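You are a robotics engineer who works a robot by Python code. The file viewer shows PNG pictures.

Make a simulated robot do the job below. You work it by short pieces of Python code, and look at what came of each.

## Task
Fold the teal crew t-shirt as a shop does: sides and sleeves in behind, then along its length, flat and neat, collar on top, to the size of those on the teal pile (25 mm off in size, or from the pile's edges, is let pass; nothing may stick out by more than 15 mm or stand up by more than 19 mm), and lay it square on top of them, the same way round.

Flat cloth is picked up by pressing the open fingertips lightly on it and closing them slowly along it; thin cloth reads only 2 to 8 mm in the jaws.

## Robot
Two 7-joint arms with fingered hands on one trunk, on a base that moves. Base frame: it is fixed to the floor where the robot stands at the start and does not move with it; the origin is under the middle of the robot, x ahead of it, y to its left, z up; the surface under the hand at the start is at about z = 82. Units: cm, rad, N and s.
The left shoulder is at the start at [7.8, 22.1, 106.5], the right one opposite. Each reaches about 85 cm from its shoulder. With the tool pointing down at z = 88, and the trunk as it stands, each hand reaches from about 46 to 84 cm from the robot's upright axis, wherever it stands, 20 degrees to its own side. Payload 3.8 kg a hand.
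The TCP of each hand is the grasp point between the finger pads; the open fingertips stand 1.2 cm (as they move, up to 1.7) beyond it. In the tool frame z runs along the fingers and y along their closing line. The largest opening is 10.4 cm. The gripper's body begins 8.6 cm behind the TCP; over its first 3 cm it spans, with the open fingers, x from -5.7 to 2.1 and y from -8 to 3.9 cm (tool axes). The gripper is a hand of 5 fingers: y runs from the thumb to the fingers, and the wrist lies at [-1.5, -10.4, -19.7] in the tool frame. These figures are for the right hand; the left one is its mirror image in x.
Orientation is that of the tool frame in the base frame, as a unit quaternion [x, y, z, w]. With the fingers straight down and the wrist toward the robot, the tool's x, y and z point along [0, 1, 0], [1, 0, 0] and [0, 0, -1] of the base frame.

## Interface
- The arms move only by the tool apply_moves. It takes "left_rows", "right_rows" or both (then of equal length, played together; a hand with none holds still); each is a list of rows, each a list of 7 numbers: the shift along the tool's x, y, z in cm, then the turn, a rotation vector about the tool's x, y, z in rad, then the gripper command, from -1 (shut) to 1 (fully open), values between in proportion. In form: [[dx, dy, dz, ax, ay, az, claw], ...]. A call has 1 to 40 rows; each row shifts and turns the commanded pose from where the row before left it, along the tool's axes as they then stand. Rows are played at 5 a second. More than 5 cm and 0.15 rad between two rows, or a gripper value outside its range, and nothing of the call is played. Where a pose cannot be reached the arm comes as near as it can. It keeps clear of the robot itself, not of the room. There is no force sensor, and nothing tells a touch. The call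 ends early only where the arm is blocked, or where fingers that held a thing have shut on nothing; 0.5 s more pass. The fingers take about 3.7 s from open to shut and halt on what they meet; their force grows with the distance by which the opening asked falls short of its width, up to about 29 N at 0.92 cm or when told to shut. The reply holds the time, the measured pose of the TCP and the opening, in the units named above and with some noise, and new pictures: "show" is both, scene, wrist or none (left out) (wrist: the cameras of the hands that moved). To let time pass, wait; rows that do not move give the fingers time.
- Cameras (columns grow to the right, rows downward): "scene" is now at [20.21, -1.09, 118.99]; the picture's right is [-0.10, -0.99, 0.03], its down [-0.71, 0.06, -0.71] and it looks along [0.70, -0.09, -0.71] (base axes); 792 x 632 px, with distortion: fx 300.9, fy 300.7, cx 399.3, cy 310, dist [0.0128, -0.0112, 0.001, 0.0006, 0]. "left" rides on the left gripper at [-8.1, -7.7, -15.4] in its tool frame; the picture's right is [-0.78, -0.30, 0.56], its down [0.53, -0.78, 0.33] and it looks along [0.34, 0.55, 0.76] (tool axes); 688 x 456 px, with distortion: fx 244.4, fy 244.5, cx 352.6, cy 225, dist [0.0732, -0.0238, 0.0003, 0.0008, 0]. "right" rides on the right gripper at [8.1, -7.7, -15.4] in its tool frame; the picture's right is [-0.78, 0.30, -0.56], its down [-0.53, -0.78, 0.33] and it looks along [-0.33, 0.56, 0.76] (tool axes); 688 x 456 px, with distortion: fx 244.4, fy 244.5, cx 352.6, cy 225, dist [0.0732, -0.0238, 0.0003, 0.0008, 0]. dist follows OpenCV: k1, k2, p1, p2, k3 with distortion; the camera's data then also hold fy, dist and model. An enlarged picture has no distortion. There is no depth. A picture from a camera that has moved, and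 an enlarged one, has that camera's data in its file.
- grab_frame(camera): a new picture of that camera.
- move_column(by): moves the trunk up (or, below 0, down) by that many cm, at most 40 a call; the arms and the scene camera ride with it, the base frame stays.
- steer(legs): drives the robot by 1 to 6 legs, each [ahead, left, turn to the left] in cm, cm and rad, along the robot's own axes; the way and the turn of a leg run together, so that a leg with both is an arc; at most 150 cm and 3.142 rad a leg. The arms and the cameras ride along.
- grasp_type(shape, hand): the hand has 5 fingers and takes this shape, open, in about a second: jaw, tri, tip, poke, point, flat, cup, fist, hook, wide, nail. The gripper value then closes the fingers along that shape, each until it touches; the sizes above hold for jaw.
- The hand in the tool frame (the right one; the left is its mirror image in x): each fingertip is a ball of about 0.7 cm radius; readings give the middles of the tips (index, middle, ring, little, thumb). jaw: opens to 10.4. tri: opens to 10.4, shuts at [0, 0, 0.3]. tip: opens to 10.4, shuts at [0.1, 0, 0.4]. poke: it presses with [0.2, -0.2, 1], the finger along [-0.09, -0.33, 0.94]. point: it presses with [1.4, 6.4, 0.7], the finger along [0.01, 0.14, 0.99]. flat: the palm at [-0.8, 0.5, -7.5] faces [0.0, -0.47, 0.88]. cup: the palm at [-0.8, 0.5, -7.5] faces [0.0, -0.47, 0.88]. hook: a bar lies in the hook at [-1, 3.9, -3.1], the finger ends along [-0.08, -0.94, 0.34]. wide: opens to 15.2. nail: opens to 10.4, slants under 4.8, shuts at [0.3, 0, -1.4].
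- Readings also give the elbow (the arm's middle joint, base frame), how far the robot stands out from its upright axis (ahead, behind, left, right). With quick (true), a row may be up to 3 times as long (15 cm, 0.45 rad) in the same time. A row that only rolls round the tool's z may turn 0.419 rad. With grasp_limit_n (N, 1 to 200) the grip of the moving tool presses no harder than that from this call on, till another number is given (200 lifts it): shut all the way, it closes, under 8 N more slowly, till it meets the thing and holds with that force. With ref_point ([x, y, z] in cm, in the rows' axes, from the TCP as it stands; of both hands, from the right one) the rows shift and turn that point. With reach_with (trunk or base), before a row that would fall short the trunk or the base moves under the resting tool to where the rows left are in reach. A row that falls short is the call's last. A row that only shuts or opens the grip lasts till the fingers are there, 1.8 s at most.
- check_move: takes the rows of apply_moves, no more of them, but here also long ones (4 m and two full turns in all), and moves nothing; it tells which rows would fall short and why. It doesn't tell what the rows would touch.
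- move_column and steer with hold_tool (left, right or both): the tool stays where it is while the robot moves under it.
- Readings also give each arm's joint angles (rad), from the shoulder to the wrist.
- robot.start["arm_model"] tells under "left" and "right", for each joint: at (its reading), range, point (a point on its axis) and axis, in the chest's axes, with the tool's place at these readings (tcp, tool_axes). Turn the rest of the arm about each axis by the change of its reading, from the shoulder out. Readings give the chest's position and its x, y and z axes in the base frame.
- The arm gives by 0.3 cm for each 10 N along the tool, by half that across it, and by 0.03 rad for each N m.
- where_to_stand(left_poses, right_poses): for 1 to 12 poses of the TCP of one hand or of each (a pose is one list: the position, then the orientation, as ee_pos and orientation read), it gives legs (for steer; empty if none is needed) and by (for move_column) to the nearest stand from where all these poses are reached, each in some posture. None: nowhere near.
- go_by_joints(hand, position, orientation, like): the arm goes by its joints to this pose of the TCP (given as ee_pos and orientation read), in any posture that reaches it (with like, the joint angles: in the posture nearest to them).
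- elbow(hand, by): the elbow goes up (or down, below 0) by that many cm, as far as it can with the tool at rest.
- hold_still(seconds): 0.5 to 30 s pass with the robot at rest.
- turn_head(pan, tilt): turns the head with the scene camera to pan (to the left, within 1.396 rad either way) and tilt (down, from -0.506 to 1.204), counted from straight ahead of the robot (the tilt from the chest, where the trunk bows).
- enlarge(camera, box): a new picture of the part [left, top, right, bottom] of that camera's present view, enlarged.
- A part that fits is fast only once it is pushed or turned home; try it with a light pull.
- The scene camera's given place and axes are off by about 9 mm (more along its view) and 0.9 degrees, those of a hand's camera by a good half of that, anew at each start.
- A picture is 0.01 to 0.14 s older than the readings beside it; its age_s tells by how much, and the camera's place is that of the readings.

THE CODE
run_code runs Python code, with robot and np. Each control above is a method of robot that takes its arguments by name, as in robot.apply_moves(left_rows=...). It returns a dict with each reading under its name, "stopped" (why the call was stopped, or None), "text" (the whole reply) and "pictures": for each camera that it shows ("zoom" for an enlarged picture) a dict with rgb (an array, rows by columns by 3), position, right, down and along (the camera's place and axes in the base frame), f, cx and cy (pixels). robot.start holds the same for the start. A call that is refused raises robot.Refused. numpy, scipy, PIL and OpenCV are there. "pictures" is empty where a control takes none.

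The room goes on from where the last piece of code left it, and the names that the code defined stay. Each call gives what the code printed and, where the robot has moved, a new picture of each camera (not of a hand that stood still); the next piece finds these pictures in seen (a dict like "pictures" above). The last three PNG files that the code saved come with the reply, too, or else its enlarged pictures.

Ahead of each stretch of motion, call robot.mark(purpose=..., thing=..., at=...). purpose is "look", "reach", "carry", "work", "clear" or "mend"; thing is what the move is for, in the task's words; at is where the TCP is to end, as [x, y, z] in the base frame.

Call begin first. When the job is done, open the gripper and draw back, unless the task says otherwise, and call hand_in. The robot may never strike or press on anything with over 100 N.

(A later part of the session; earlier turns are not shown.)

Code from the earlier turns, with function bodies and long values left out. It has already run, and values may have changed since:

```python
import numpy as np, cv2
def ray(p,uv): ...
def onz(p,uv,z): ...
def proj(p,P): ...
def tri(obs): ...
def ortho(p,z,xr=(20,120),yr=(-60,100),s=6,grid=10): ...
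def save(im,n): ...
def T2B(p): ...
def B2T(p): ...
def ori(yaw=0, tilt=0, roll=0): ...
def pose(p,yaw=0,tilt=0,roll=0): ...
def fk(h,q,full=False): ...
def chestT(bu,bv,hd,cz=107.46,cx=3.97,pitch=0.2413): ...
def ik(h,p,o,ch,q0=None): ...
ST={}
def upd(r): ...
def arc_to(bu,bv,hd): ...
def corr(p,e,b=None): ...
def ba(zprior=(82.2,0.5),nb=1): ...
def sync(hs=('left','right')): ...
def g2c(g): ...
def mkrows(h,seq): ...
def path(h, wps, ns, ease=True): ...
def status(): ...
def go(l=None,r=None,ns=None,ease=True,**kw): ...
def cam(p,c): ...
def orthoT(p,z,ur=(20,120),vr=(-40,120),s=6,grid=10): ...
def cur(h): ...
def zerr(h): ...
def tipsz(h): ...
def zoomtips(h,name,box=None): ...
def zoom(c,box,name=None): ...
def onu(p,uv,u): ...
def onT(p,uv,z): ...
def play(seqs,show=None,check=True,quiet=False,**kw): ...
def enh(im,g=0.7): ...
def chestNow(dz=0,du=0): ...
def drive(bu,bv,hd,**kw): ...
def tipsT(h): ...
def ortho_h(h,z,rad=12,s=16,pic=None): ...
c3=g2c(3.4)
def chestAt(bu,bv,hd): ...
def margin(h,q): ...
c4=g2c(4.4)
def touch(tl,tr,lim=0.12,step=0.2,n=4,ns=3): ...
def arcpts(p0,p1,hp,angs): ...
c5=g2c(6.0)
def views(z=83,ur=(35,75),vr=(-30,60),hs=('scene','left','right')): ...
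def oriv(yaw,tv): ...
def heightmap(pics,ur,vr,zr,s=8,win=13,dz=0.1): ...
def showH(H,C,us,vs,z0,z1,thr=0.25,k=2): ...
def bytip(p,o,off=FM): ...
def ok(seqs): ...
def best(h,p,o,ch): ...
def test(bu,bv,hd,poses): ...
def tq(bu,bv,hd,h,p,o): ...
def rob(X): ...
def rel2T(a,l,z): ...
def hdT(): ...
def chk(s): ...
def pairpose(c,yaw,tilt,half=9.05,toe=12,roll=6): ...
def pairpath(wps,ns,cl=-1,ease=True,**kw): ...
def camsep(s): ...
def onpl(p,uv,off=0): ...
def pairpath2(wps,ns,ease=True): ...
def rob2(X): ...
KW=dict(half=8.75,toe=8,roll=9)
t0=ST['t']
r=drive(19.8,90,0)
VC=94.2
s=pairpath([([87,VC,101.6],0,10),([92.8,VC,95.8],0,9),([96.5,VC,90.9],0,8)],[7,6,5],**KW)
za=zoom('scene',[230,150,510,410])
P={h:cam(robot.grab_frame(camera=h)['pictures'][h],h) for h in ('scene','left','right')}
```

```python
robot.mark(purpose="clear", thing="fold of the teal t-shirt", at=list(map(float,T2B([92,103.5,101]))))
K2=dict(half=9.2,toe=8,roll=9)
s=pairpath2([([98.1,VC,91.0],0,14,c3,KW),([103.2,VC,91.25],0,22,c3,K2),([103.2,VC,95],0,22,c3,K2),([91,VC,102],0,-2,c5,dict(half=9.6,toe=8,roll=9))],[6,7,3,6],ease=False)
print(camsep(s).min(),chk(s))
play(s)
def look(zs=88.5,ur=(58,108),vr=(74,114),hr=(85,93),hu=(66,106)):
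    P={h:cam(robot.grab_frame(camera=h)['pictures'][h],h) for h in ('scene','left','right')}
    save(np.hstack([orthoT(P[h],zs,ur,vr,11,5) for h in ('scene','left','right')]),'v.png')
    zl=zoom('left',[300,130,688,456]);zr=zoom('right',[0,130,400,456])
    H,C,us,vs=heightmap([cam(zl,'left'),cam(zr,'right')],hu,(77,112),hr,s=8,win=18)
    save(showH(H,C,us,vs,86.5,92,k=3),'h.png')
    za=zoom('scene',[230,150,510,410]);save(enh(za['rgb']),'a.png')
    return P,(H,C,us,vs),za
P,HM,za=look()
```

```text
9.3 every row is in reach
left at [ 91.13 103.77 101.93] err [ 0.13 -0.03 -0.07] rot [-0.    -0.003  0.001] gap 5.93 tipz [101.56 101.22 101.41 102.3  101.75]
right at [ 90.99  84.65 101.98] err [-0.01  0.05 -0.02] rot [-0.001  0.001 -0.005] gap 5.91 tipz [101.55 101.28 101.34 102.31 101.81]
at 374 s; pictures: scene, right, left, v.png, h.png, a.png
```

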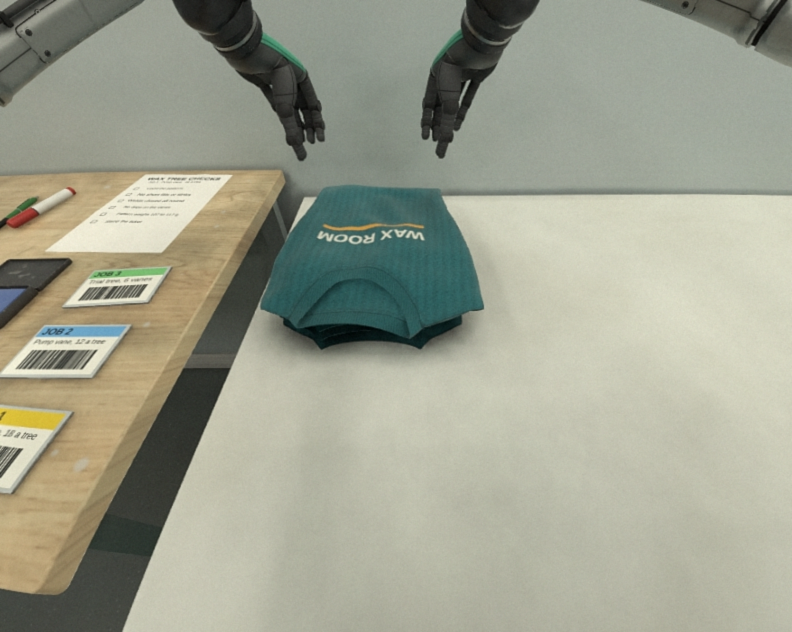

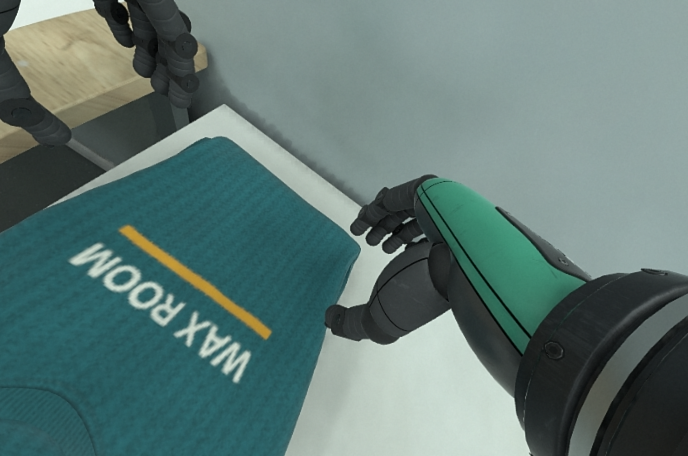

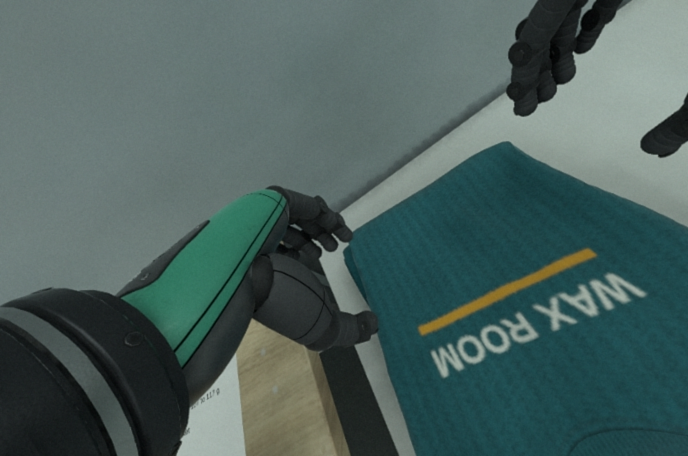

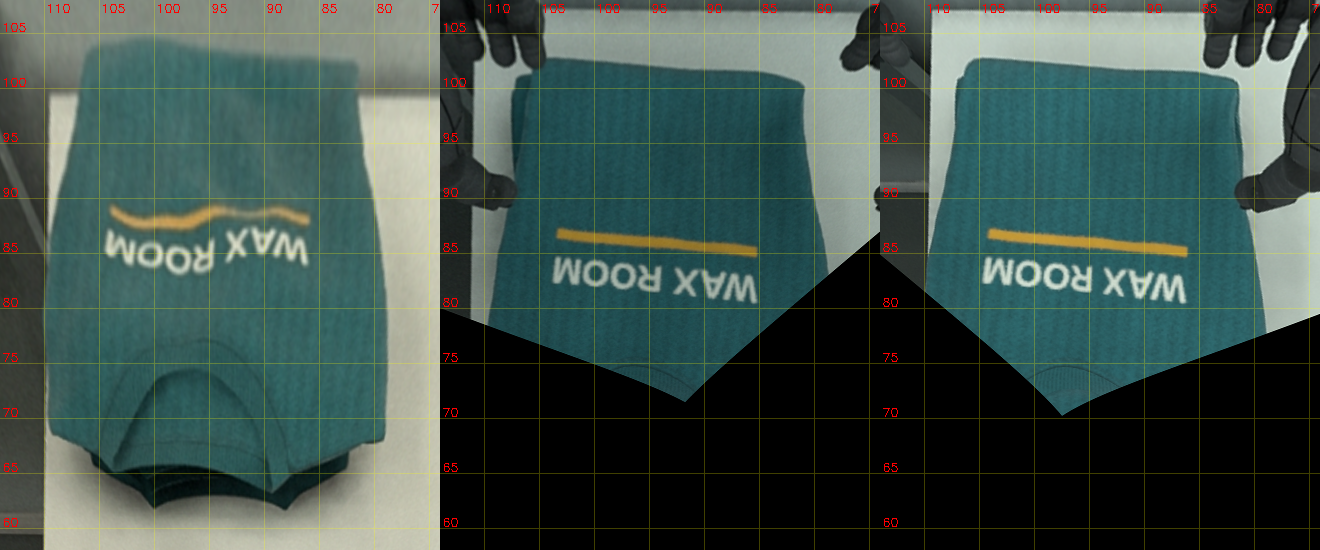

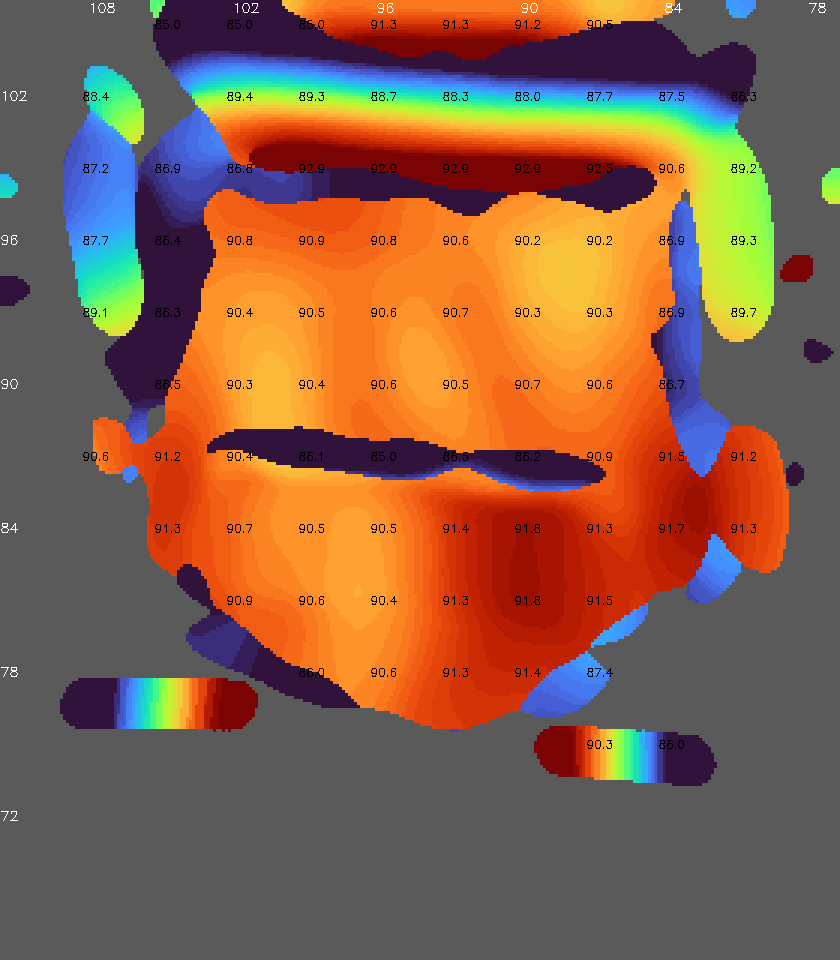

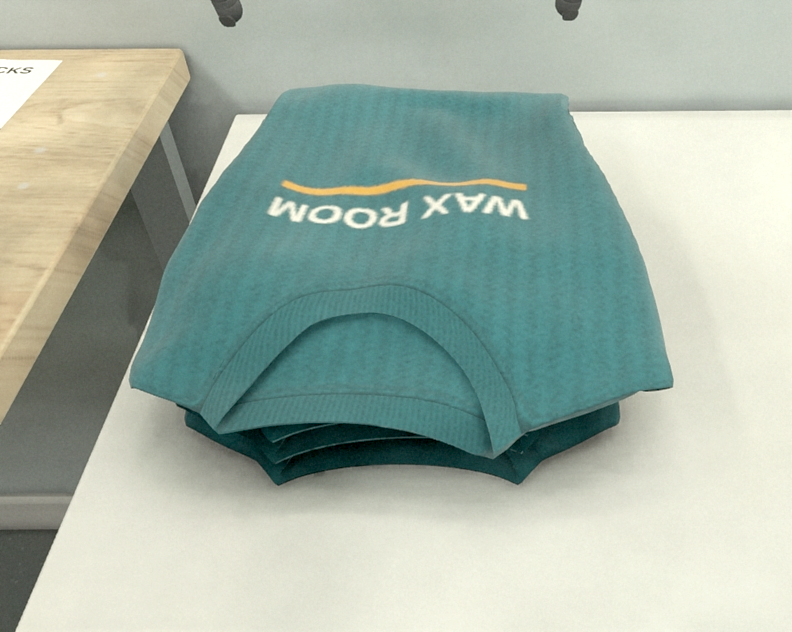

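```python
robot.mark(purpose="reach", thing="right edge of the teal t-shirt", at=list(map(float,T2B([76,74,92]))))
L=[([83,101,104],ori(-8,-2,-5),0.0),([76,99,104],ori(-10,-4,0),-0.2)]
R=[([84,78,102],ori(40,12,5),c4),([75,73,96],ori(78,35,0),c4)]
s={'left':path('left',L,[6,6]),'right':path('right',R,[6,6])}
print(camsep(s).min(),chk(s))
play(s)
zr=zoom('right',[60,20,400,330]);save(enh(zr['rgb']),'b.png')
zl=zoom('left',[300,130,688,456]);save(enh(zl['rgb']),'c.png')
za=zoom('scene',[230,150,510,410]);save(enh(za['rgb']),'a.png')
```

```text
10.8 every row is in reach
left at [ 76.07  99.   103.99] err [ 0.07 -0.   -0.01] rot [-0.002 -0.005 -0.001] gap 4.19 tipz [103.37 103.44 103.84 104.96 103.86]
right at [75.02 73.08 96.  ] err [0.02 0.08 0.  ] rot [-0.    -0.005  0.001] gap 4.42 tipz [97.3  97.29 97.74 98.8  93.96]
at 377 s; pictures: scene, right, left, b.png, c.png, a.png
```

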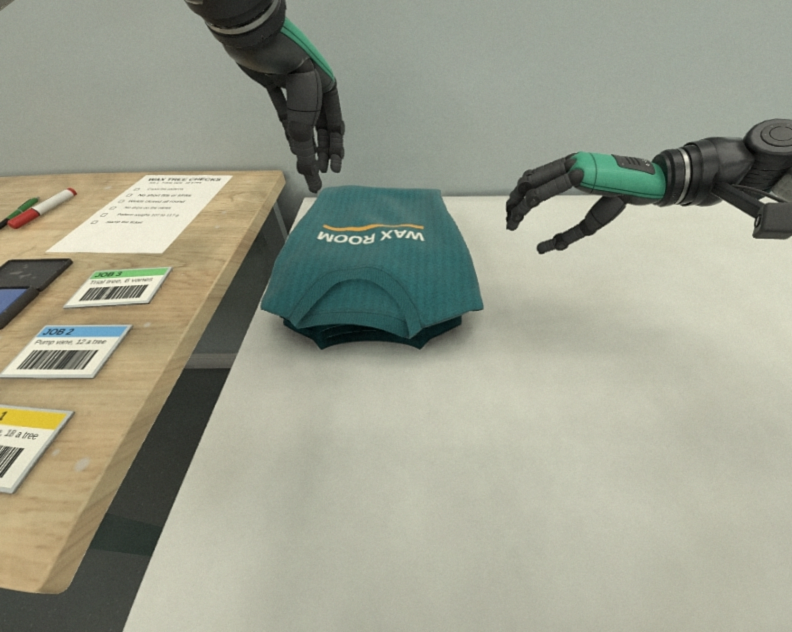

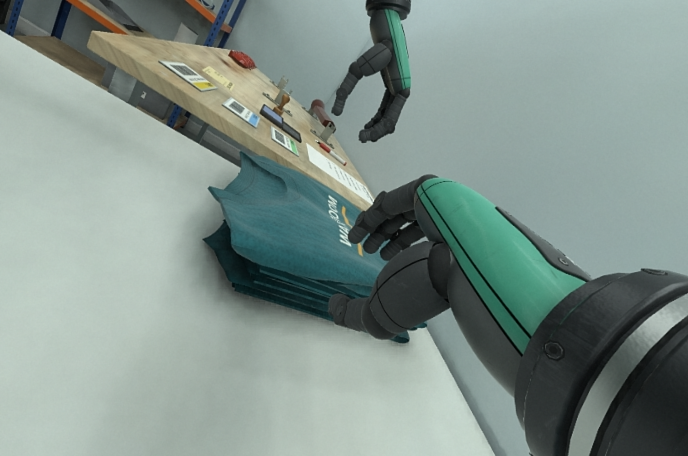

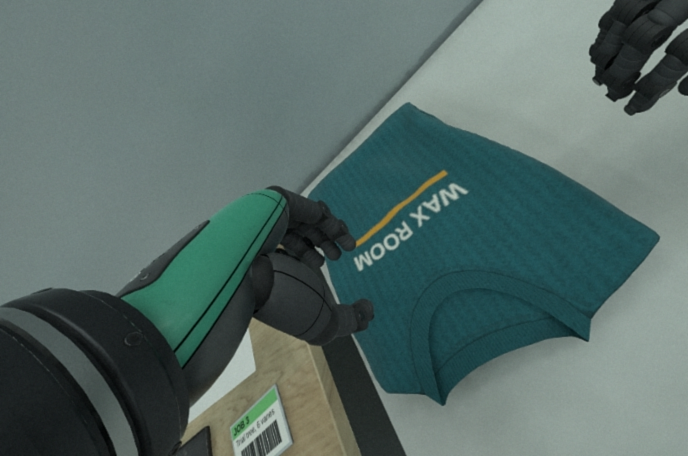

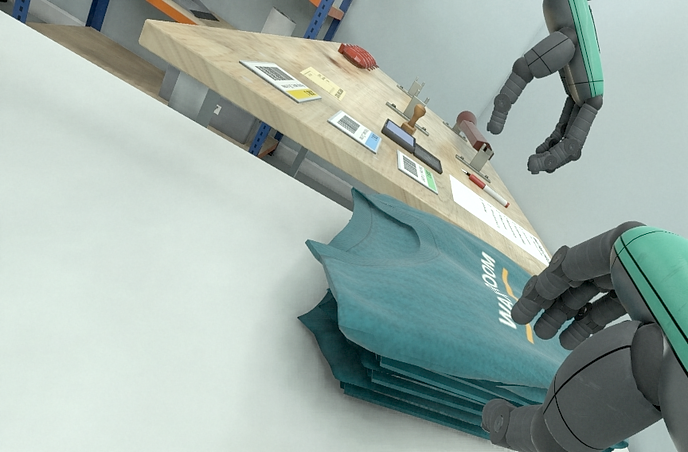

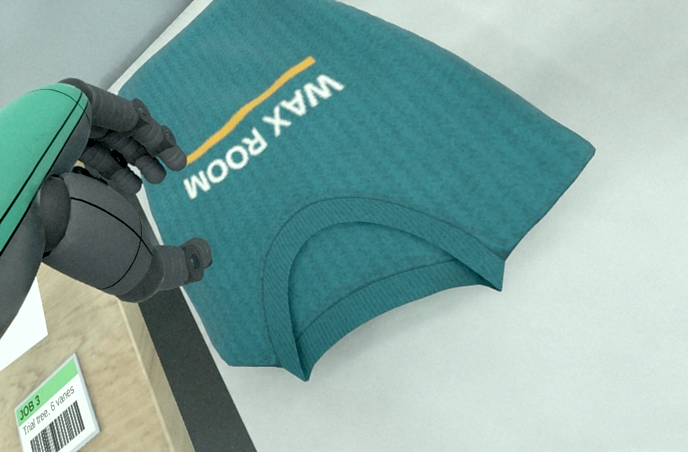

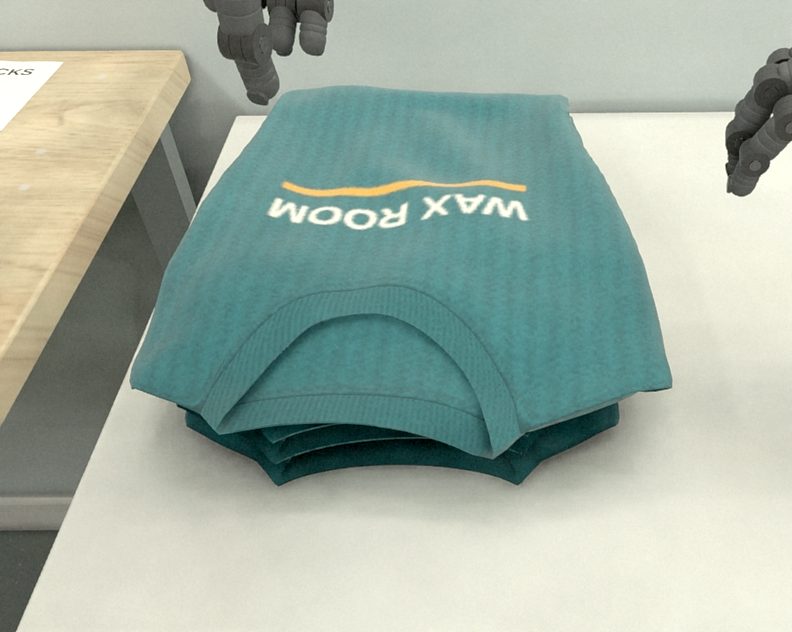

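```python
A=cam(za,'scene');Bq=cam(zr,'right');Cq=cam(zl,'left')
for nm,obs in [('neck L',[(A,(216,432)),(Bq,(352,188)),(Cq,(307,381))]),('neck R',[(A,(494,458)),(Bq,(305,241)),(Cq,(500,291))]),('sh L',[(A,(131,386)),(Cq,(228,365))]),('sh R',[(A,(672,386)),(Bq,(339,328)),(Cq,(595,151))]),('W top',[(A,(528,220)),(Cq,(344,86))]),('M top',[(A,(266,217)),(Cq,(191,199))]),('pile bot neck R',[(A,(519,485)),(Bq,(298,318))]),('pile bot sh R',[(A,(619,426)),(Bq,(343,391))])]:
    X,e=tri(obs);print(nm,B2T(X).round(2),np.array(e))
for z in (82,82.4,82.8): print(z,'pile bottom shoulders',onT(A,(185,426),z).round(2),onT(A,(619,426),z).round(2),'necks',onT(A,(278,486),z).round(2),onT(A,(519,485),z).round(2))
zr2=zoom('right',[195,140,395,340]);save(enh(zr2['rgb']),'b.png')
zs2=zoom('scene',[255,280,495,360]);save(enh(zs2['rgb']),'a.png')
Lf=cam(robot.grab_frame(camera='left')['pictures']['left'],'left')
save(np.hstack([orthoT(Lf,z,(58,106),(74,114),14,5) for z in (89.3,90.3)]),'v.png');print(B2T(Lf['position']))
```

```text
neck L [ 65.4  103.87  88.41] [0.08 0.21 0.14]
neck R [63.93 89.22 87.71] [0.11 0.16 0.11]
sh L [ 69.04 109.55  88.03] [0.03 0.03]
sh R [67.62 79.31 88.84] [0.12 0.27 0.35]
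W top [80.56 86.39 90.84] [0.02 0.02]
M top [ 82.34 103.72  90.09] [0.02 0.02]
pile bot neck R [66.35 87.44 81.8 ] [0.15 0.15]
pile bot sh R [70.8  80.77 82.13] [0.34 0.34]
82 pile bottom shoulders [[ 71.01 108.75  82.  ]] [[70.49 80.69 82.  ]] necks [[ 66.22 101.98  82.  ]] [[66.03 87.42 82.  ]]
82.4 pile bottom shoulders [[ 70.68 108.56  82.4 ]] [[70.17 80.8  82.4 ]] necks [[ 65.94 101.86  82.4 ]] [[65.76 87.46 82.4 ]]
82.8 pile bottom shoulders [[ 70.35 108.36  82.8 ]] [[69.85 80.91 82.8 ]] necks [[ 65.66 101.73  82.8 ]] [[65.48 87.49 82.8 ]]
[ 67.61673613  91.73903218 120.02556765]
at 377 s; pictures: b.png, a.png, v.png
```

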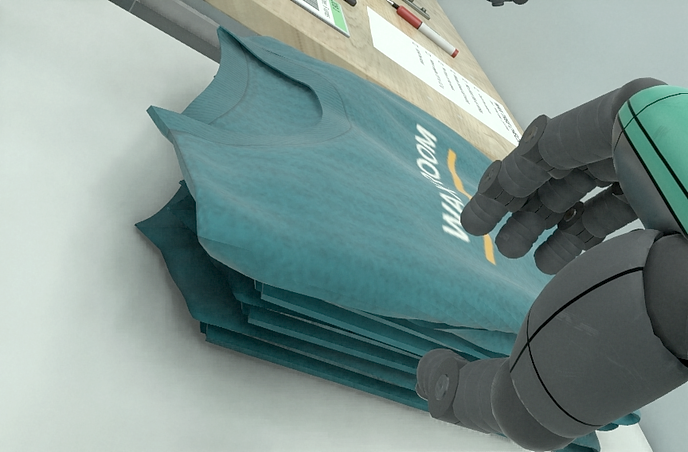

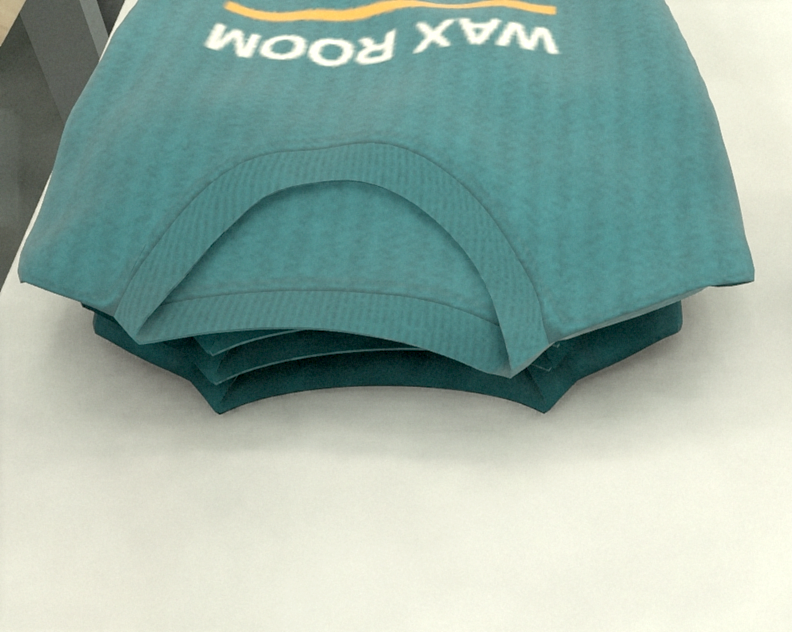

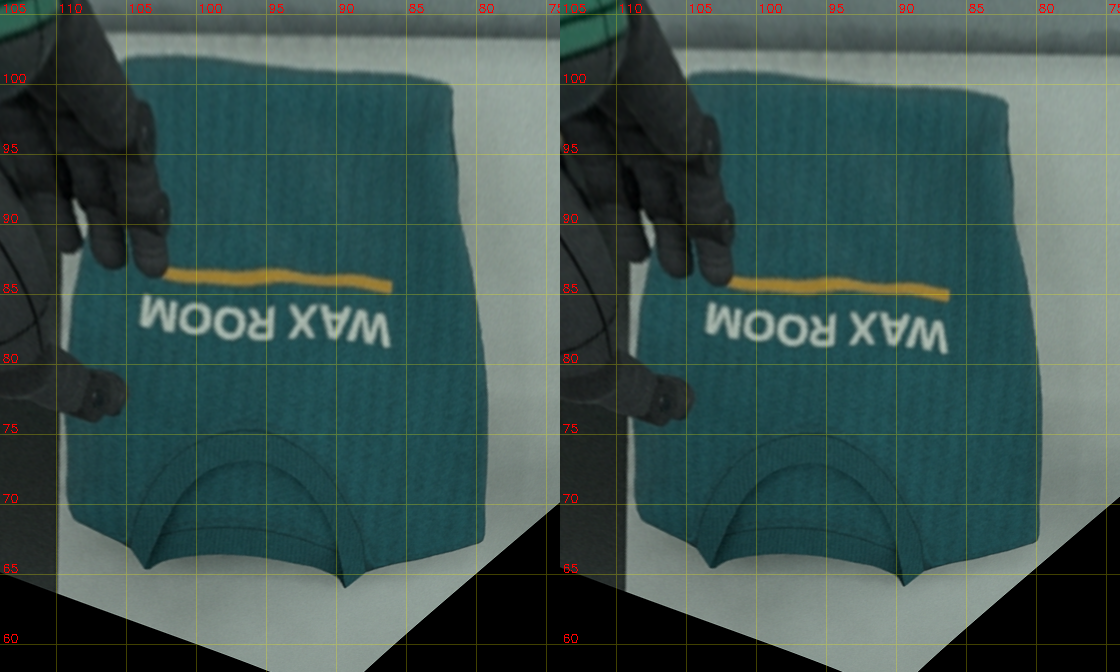

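```python
robot.mark(purpose="work", thing="right side fold of the teal t-shirt", at=list(map(float,T2B([74.5,84.3,90.9]))))
oP=ori(88,40)
go(r=[([74.5,77.5,91.3],ori(86,40),g2c(4.2)),([74.5,79.6,89.7],oP,g2c(4.0))],ns=[5,4])
print(tipsT('right').round(2))
zb=zoom('right',[220,170,420,350]);zc=zoom('left',[440,90,688,300])
save(np.hstack([enh(zb['rgb']),enh(zc['rgb'])]),'b.png')
za=zoom('scene',[400,210,560,350]);save(enh(za['rgb']),'a.png')
```

```text
left at [ 75.99  99.   103.96] err [-0.01 -0.   -0.04] rot [-0.002 -0.005 -0.001] gap 4.21 tipz [103.34 103.41 103.81 104.93 103.83]
right at [74.45 79.68 89.66] err [-0.05  0.08 -0.04] rot [ 0.002  0.001 -0.005] gap 4.16 tipz [91.12 91.07 91.47 92.61 87.68]
[[73.96 82.01 91.12]
 [75.63 81.97 91.07]
 [77.22 81.75 91.47]
 [78.89 81.07 92.61]
 [74.43 77.73 87.68]]
at 379 s; pictures: scene, right, b.png, a.png
```

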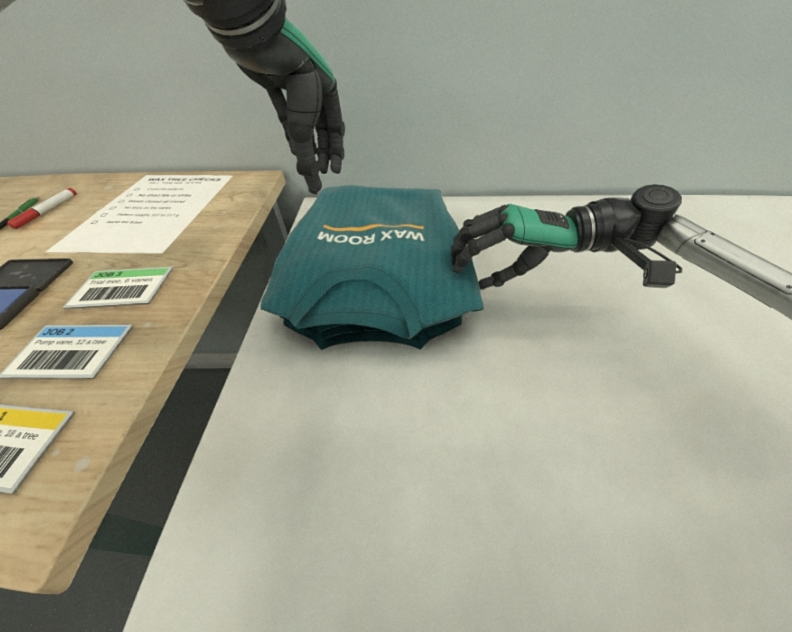

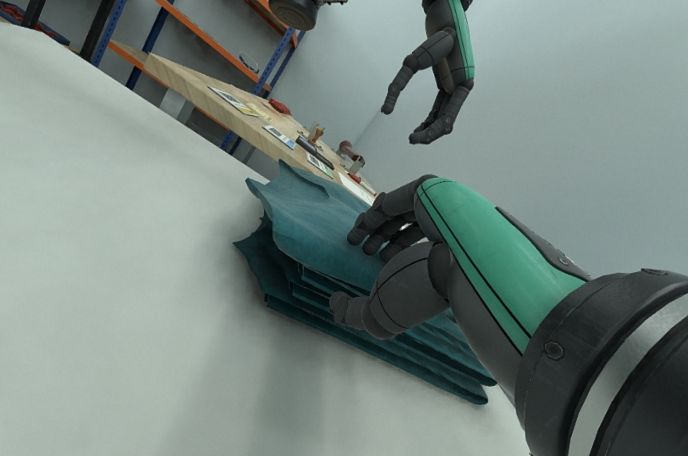

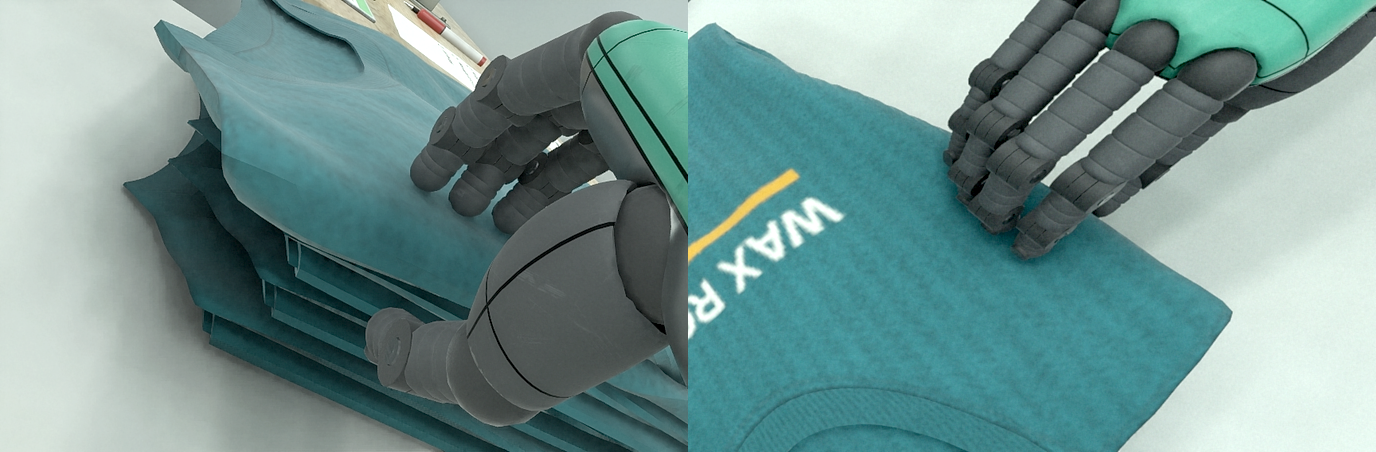

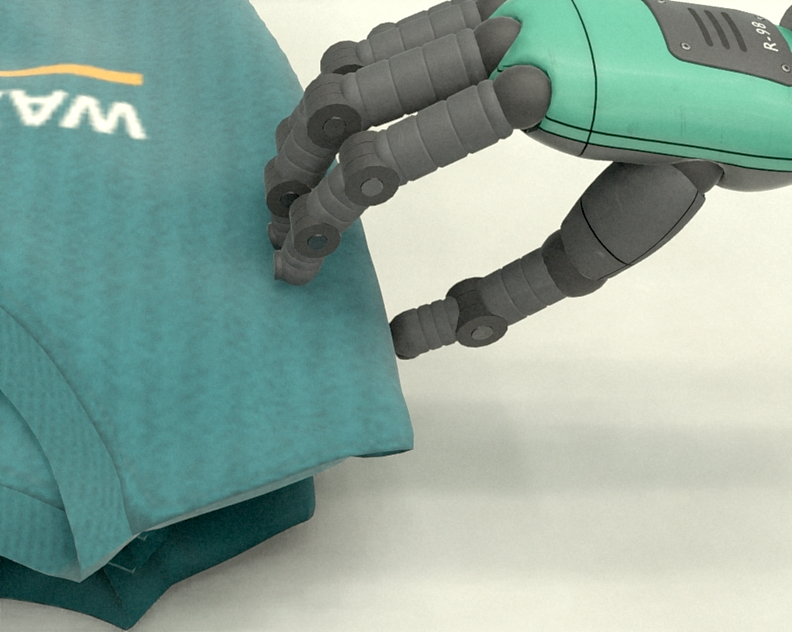

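```python
oP=ori(88,42)
go(r=[([74.5,80.75,89.75],oP,g2c(2.6)),([74.5,81.25,90.05],oP,-1),([74.5,81.25,90.1],oP,-1)],ns=[4,6,2],ease=False)
print(tipsT('right').round(2))
zb=zoom('right',[220,170,420,350]);zc=zoom('left',[440,90,688,300])
save(np.hstack([enh(zb['rgb']),enh(zc['rgb'])]),'b.png')
za=zoom('scene',[400,210,560,350]);save(enh(za['rgb']),'a.png')
```

```text
left at [ 75.99  99.   103.96] err [-0.01 -0.   -0.04] rot [-0.002 -0.005 -0.001] gap 4.21 tipz [103.34 103.41 103.81 104.93 103.83]
right at [74.49 81.32 90.14] err [-0.01  0.07  0.04] rot [-0.004  0.004  0.002] gap 0.81 tipz [90.85 90.69 90.62 91.7  89.92]
[[74.42 82.49 90.85]
 [75.68 82.46 90.69]
 [77.22 81.96 90.62]
 [78.77 81.   91.7 ]
 [74.43 81.13 89.92]]
at 382 s; pictures: scene, right, b.png, a.png
```

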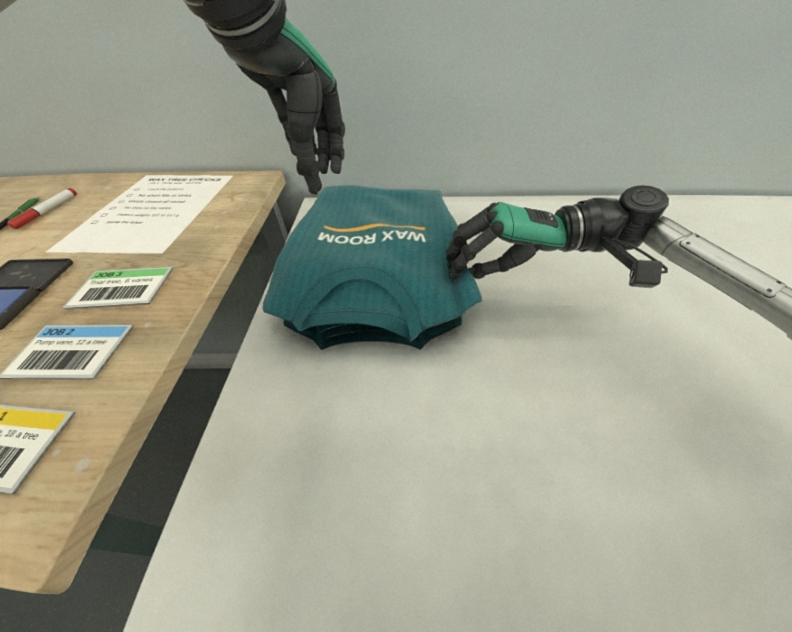

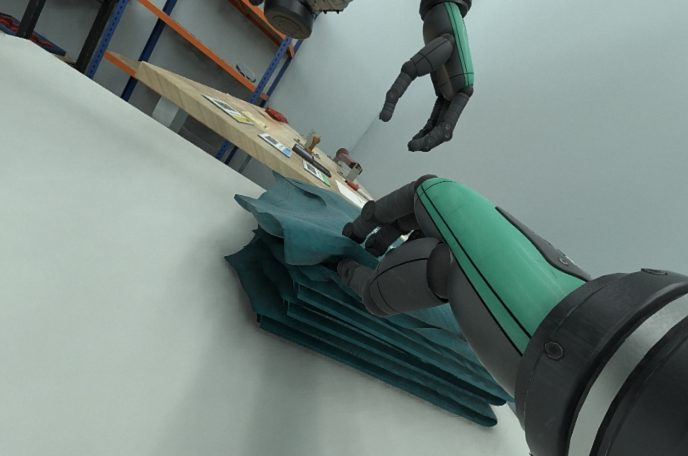

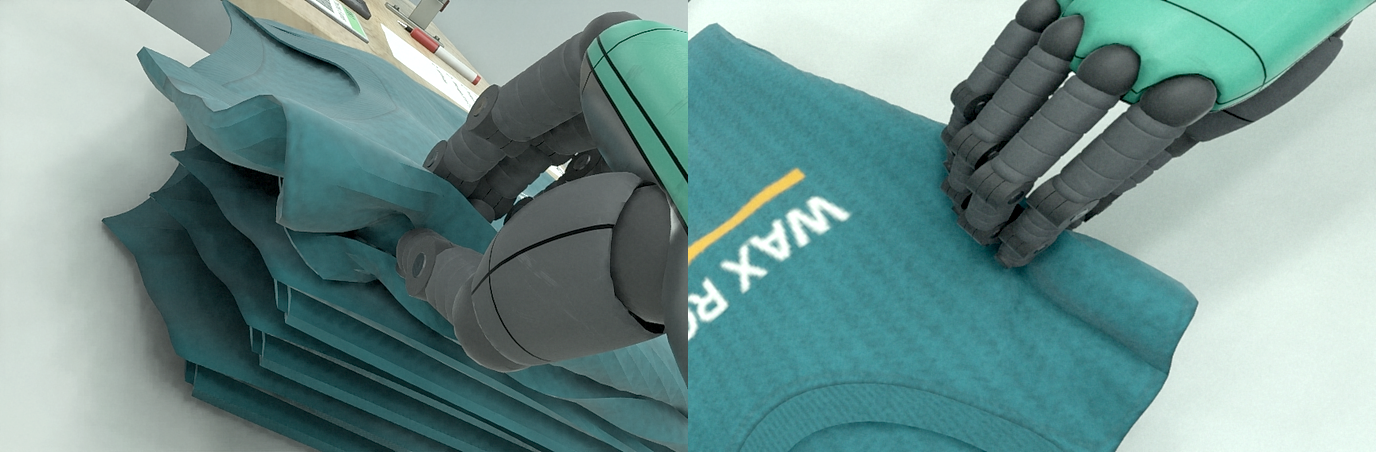

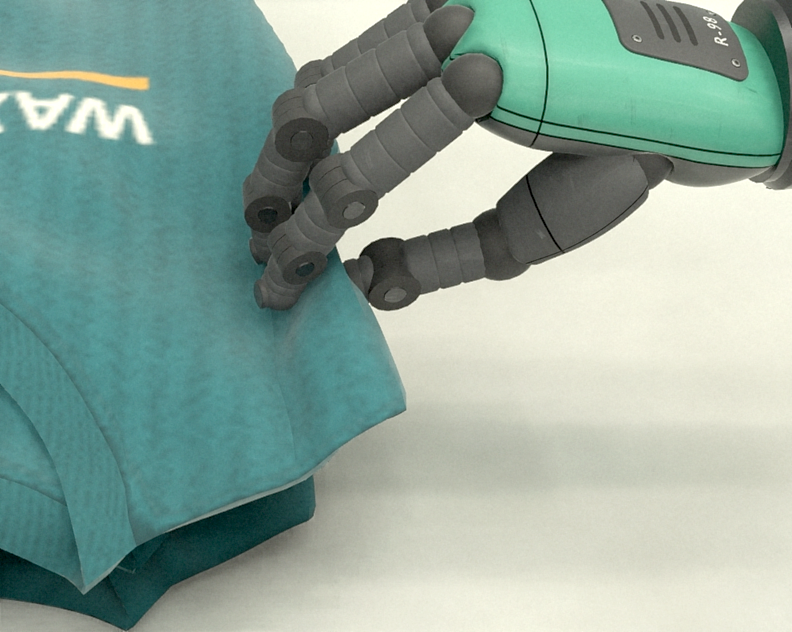

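```python
zb=zoom('right',[255,190,385,320]);save((255*np.clip(zb['rgb']/255.*1.6,0,1)**0.8).astype(np.uint8),'b.png')
zb2=zoom('right',[340,260,520,440]);save((255*np.clip(zb2['rgb']/255.*1.6,0,1)**0.8).astype(np.uint8),'c.png')
Bq=cam(zb,'right');print(B2T(Bq['position']))
```

```text
[65.73373335 65.0773167  96.26628738]
at 384 s; pictures: b.png, c.png
```

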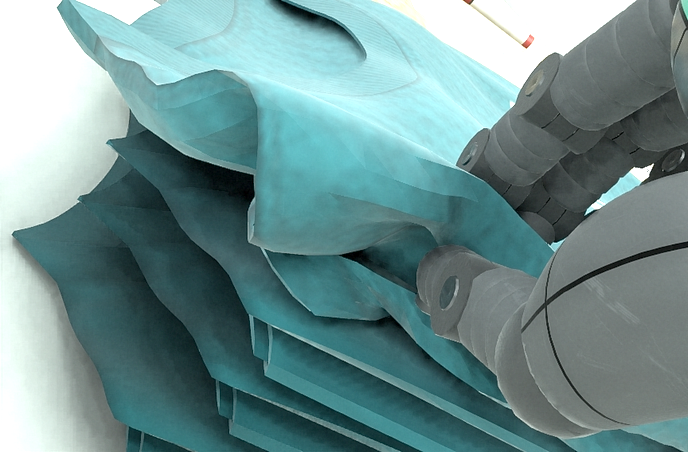

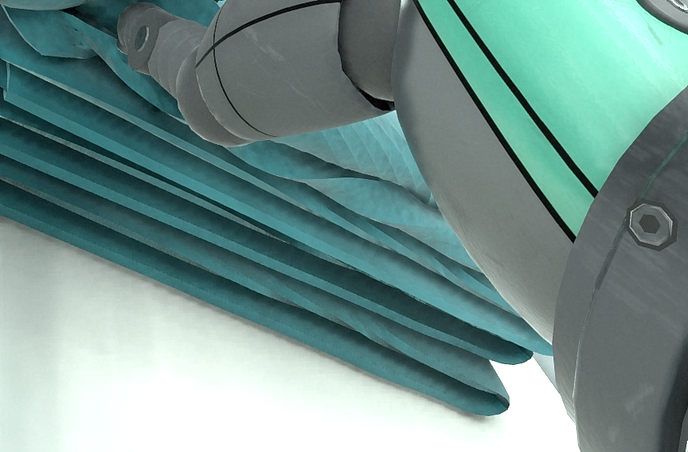

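```python
go(r=[([74.8,85.2,90.35],ori(86,45),-1)],ns=[8])
zb=zoom('right',[220,170,420,350]);zc=zoom('left',[340,90,688,420])
save(np.hstack([enh(zb['rgb']),enh(zc['rgb'])]),'b.png')
za=zoom('scene',[230,150,560,410]);save(enh(za['rgb']),'a.png')
Lf=cam(robot.grab_frame(camera='left')['pictures']['left'],'left')
save(orthoT(Lf,89.3,(58,106),(74,114),14,5),'v.png')
```

```text
left at [ 76.    99.   103.95] err [-0.    0.   -0.05] rot [-0.002 -0.005 -0.001] gap 4.21 tipz [103.33 103.4  103.8  104.92 103.82]
right at [74.77 85.26 90.4 ] err [-0.03  0.06  0.05] rot [-0.002  0.002  0.003] gap 0.51 tipz [91.   90.81 90.76 91.75 90.24]
at 386 s; pictures: scene, right, b.png, a.png, v.png
```

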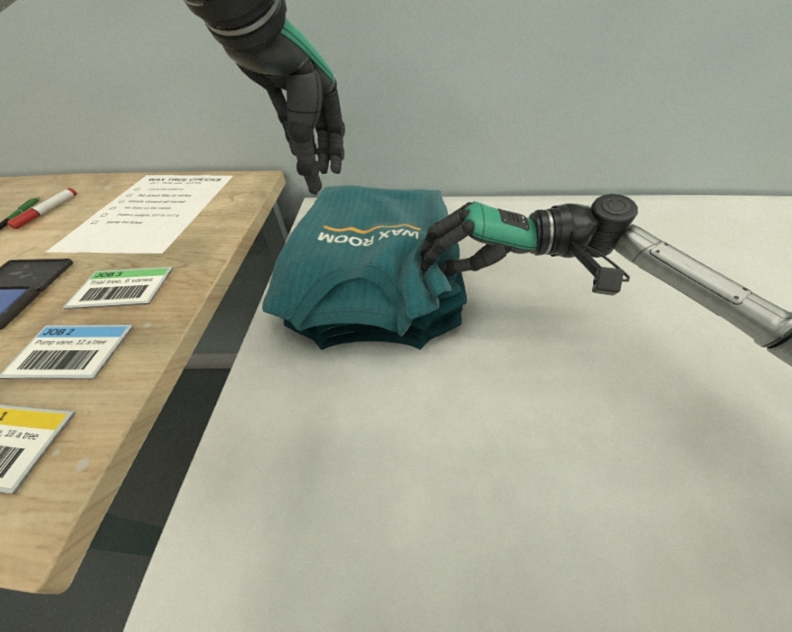

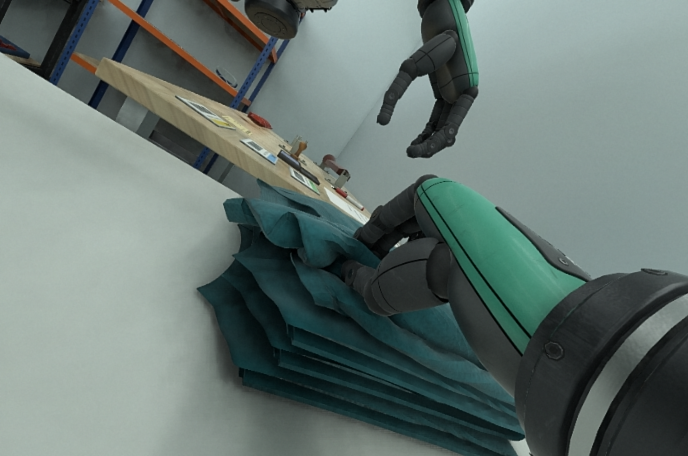

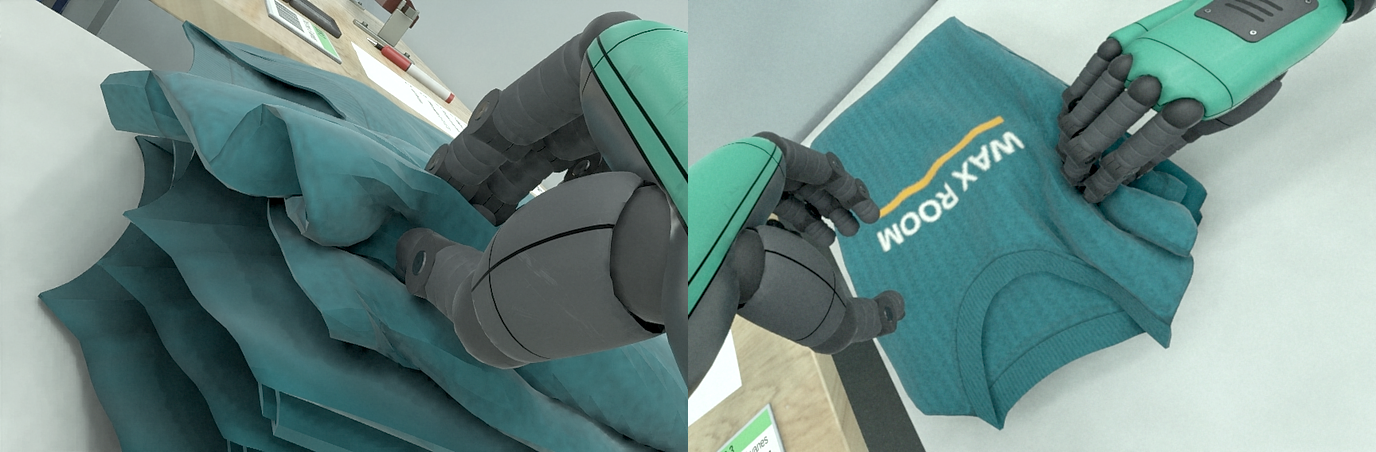

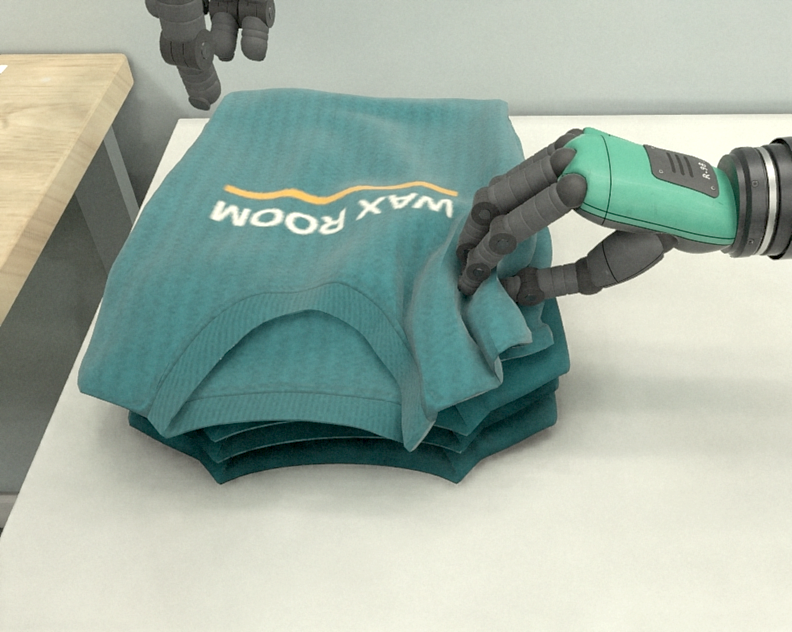

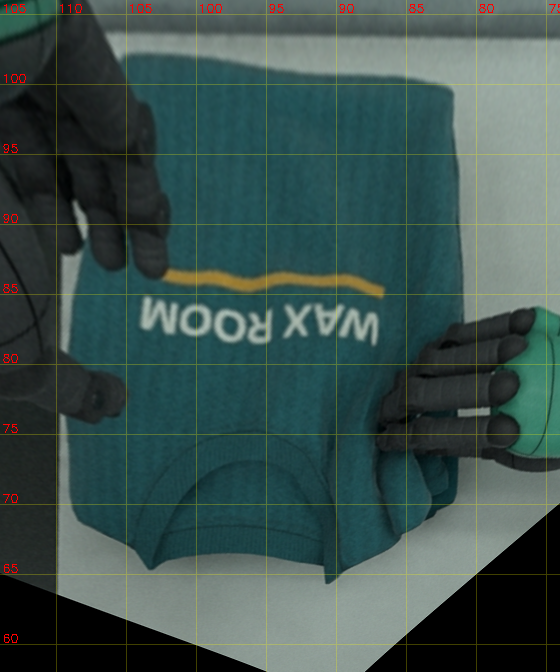

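```python
go(r=[([74.8,84.7,90.8],ori(86,21),c3),([74.8,81.5,90.3],ori(86,12),c3),([74.8,77.5,90.0],ori(86,12),c3),([75,74,95],ori(80,30),c4)],ns=[6,5,5,5],ease=False)
def look2():
    zb=zoom('right',[190,140,420,350]);zc=zoom('left',[340,90,688,420])
    save(np.hstack([enh(zb['rgb']),enh(zc['rgb'])]),'b.png')
    za=zoom('scene',[230,150,510,410]);save(enh(za['rgb']),'a.png')
    Lf=cam(robot.grab_frame(camera='left')['pictures']['left'],'left')
    save(orthoT(Lf,89.3,(58,106),(74,114),14,5),'v.png')
    return za,zb,zc
za,zb,zc=look2()
```

```text
left at [ 76.02  98.99 103.92] err [ 0.02 -0.01 -0.08] rot [-0.001 -0.003 -0.001] gap 4.21 tipz [103.29 103.37 103.77 104.88 103.79]
right at [75.01 74.08 95.03] err [0.01 0.08 0.03] rot [ 0.003 -0.001  0.   ] gap 4.35 tipz [96.15 96.15 96.54 97.65 93.22]
at 391 s; pictures: scene, right, b.png, a.png, v.png
```

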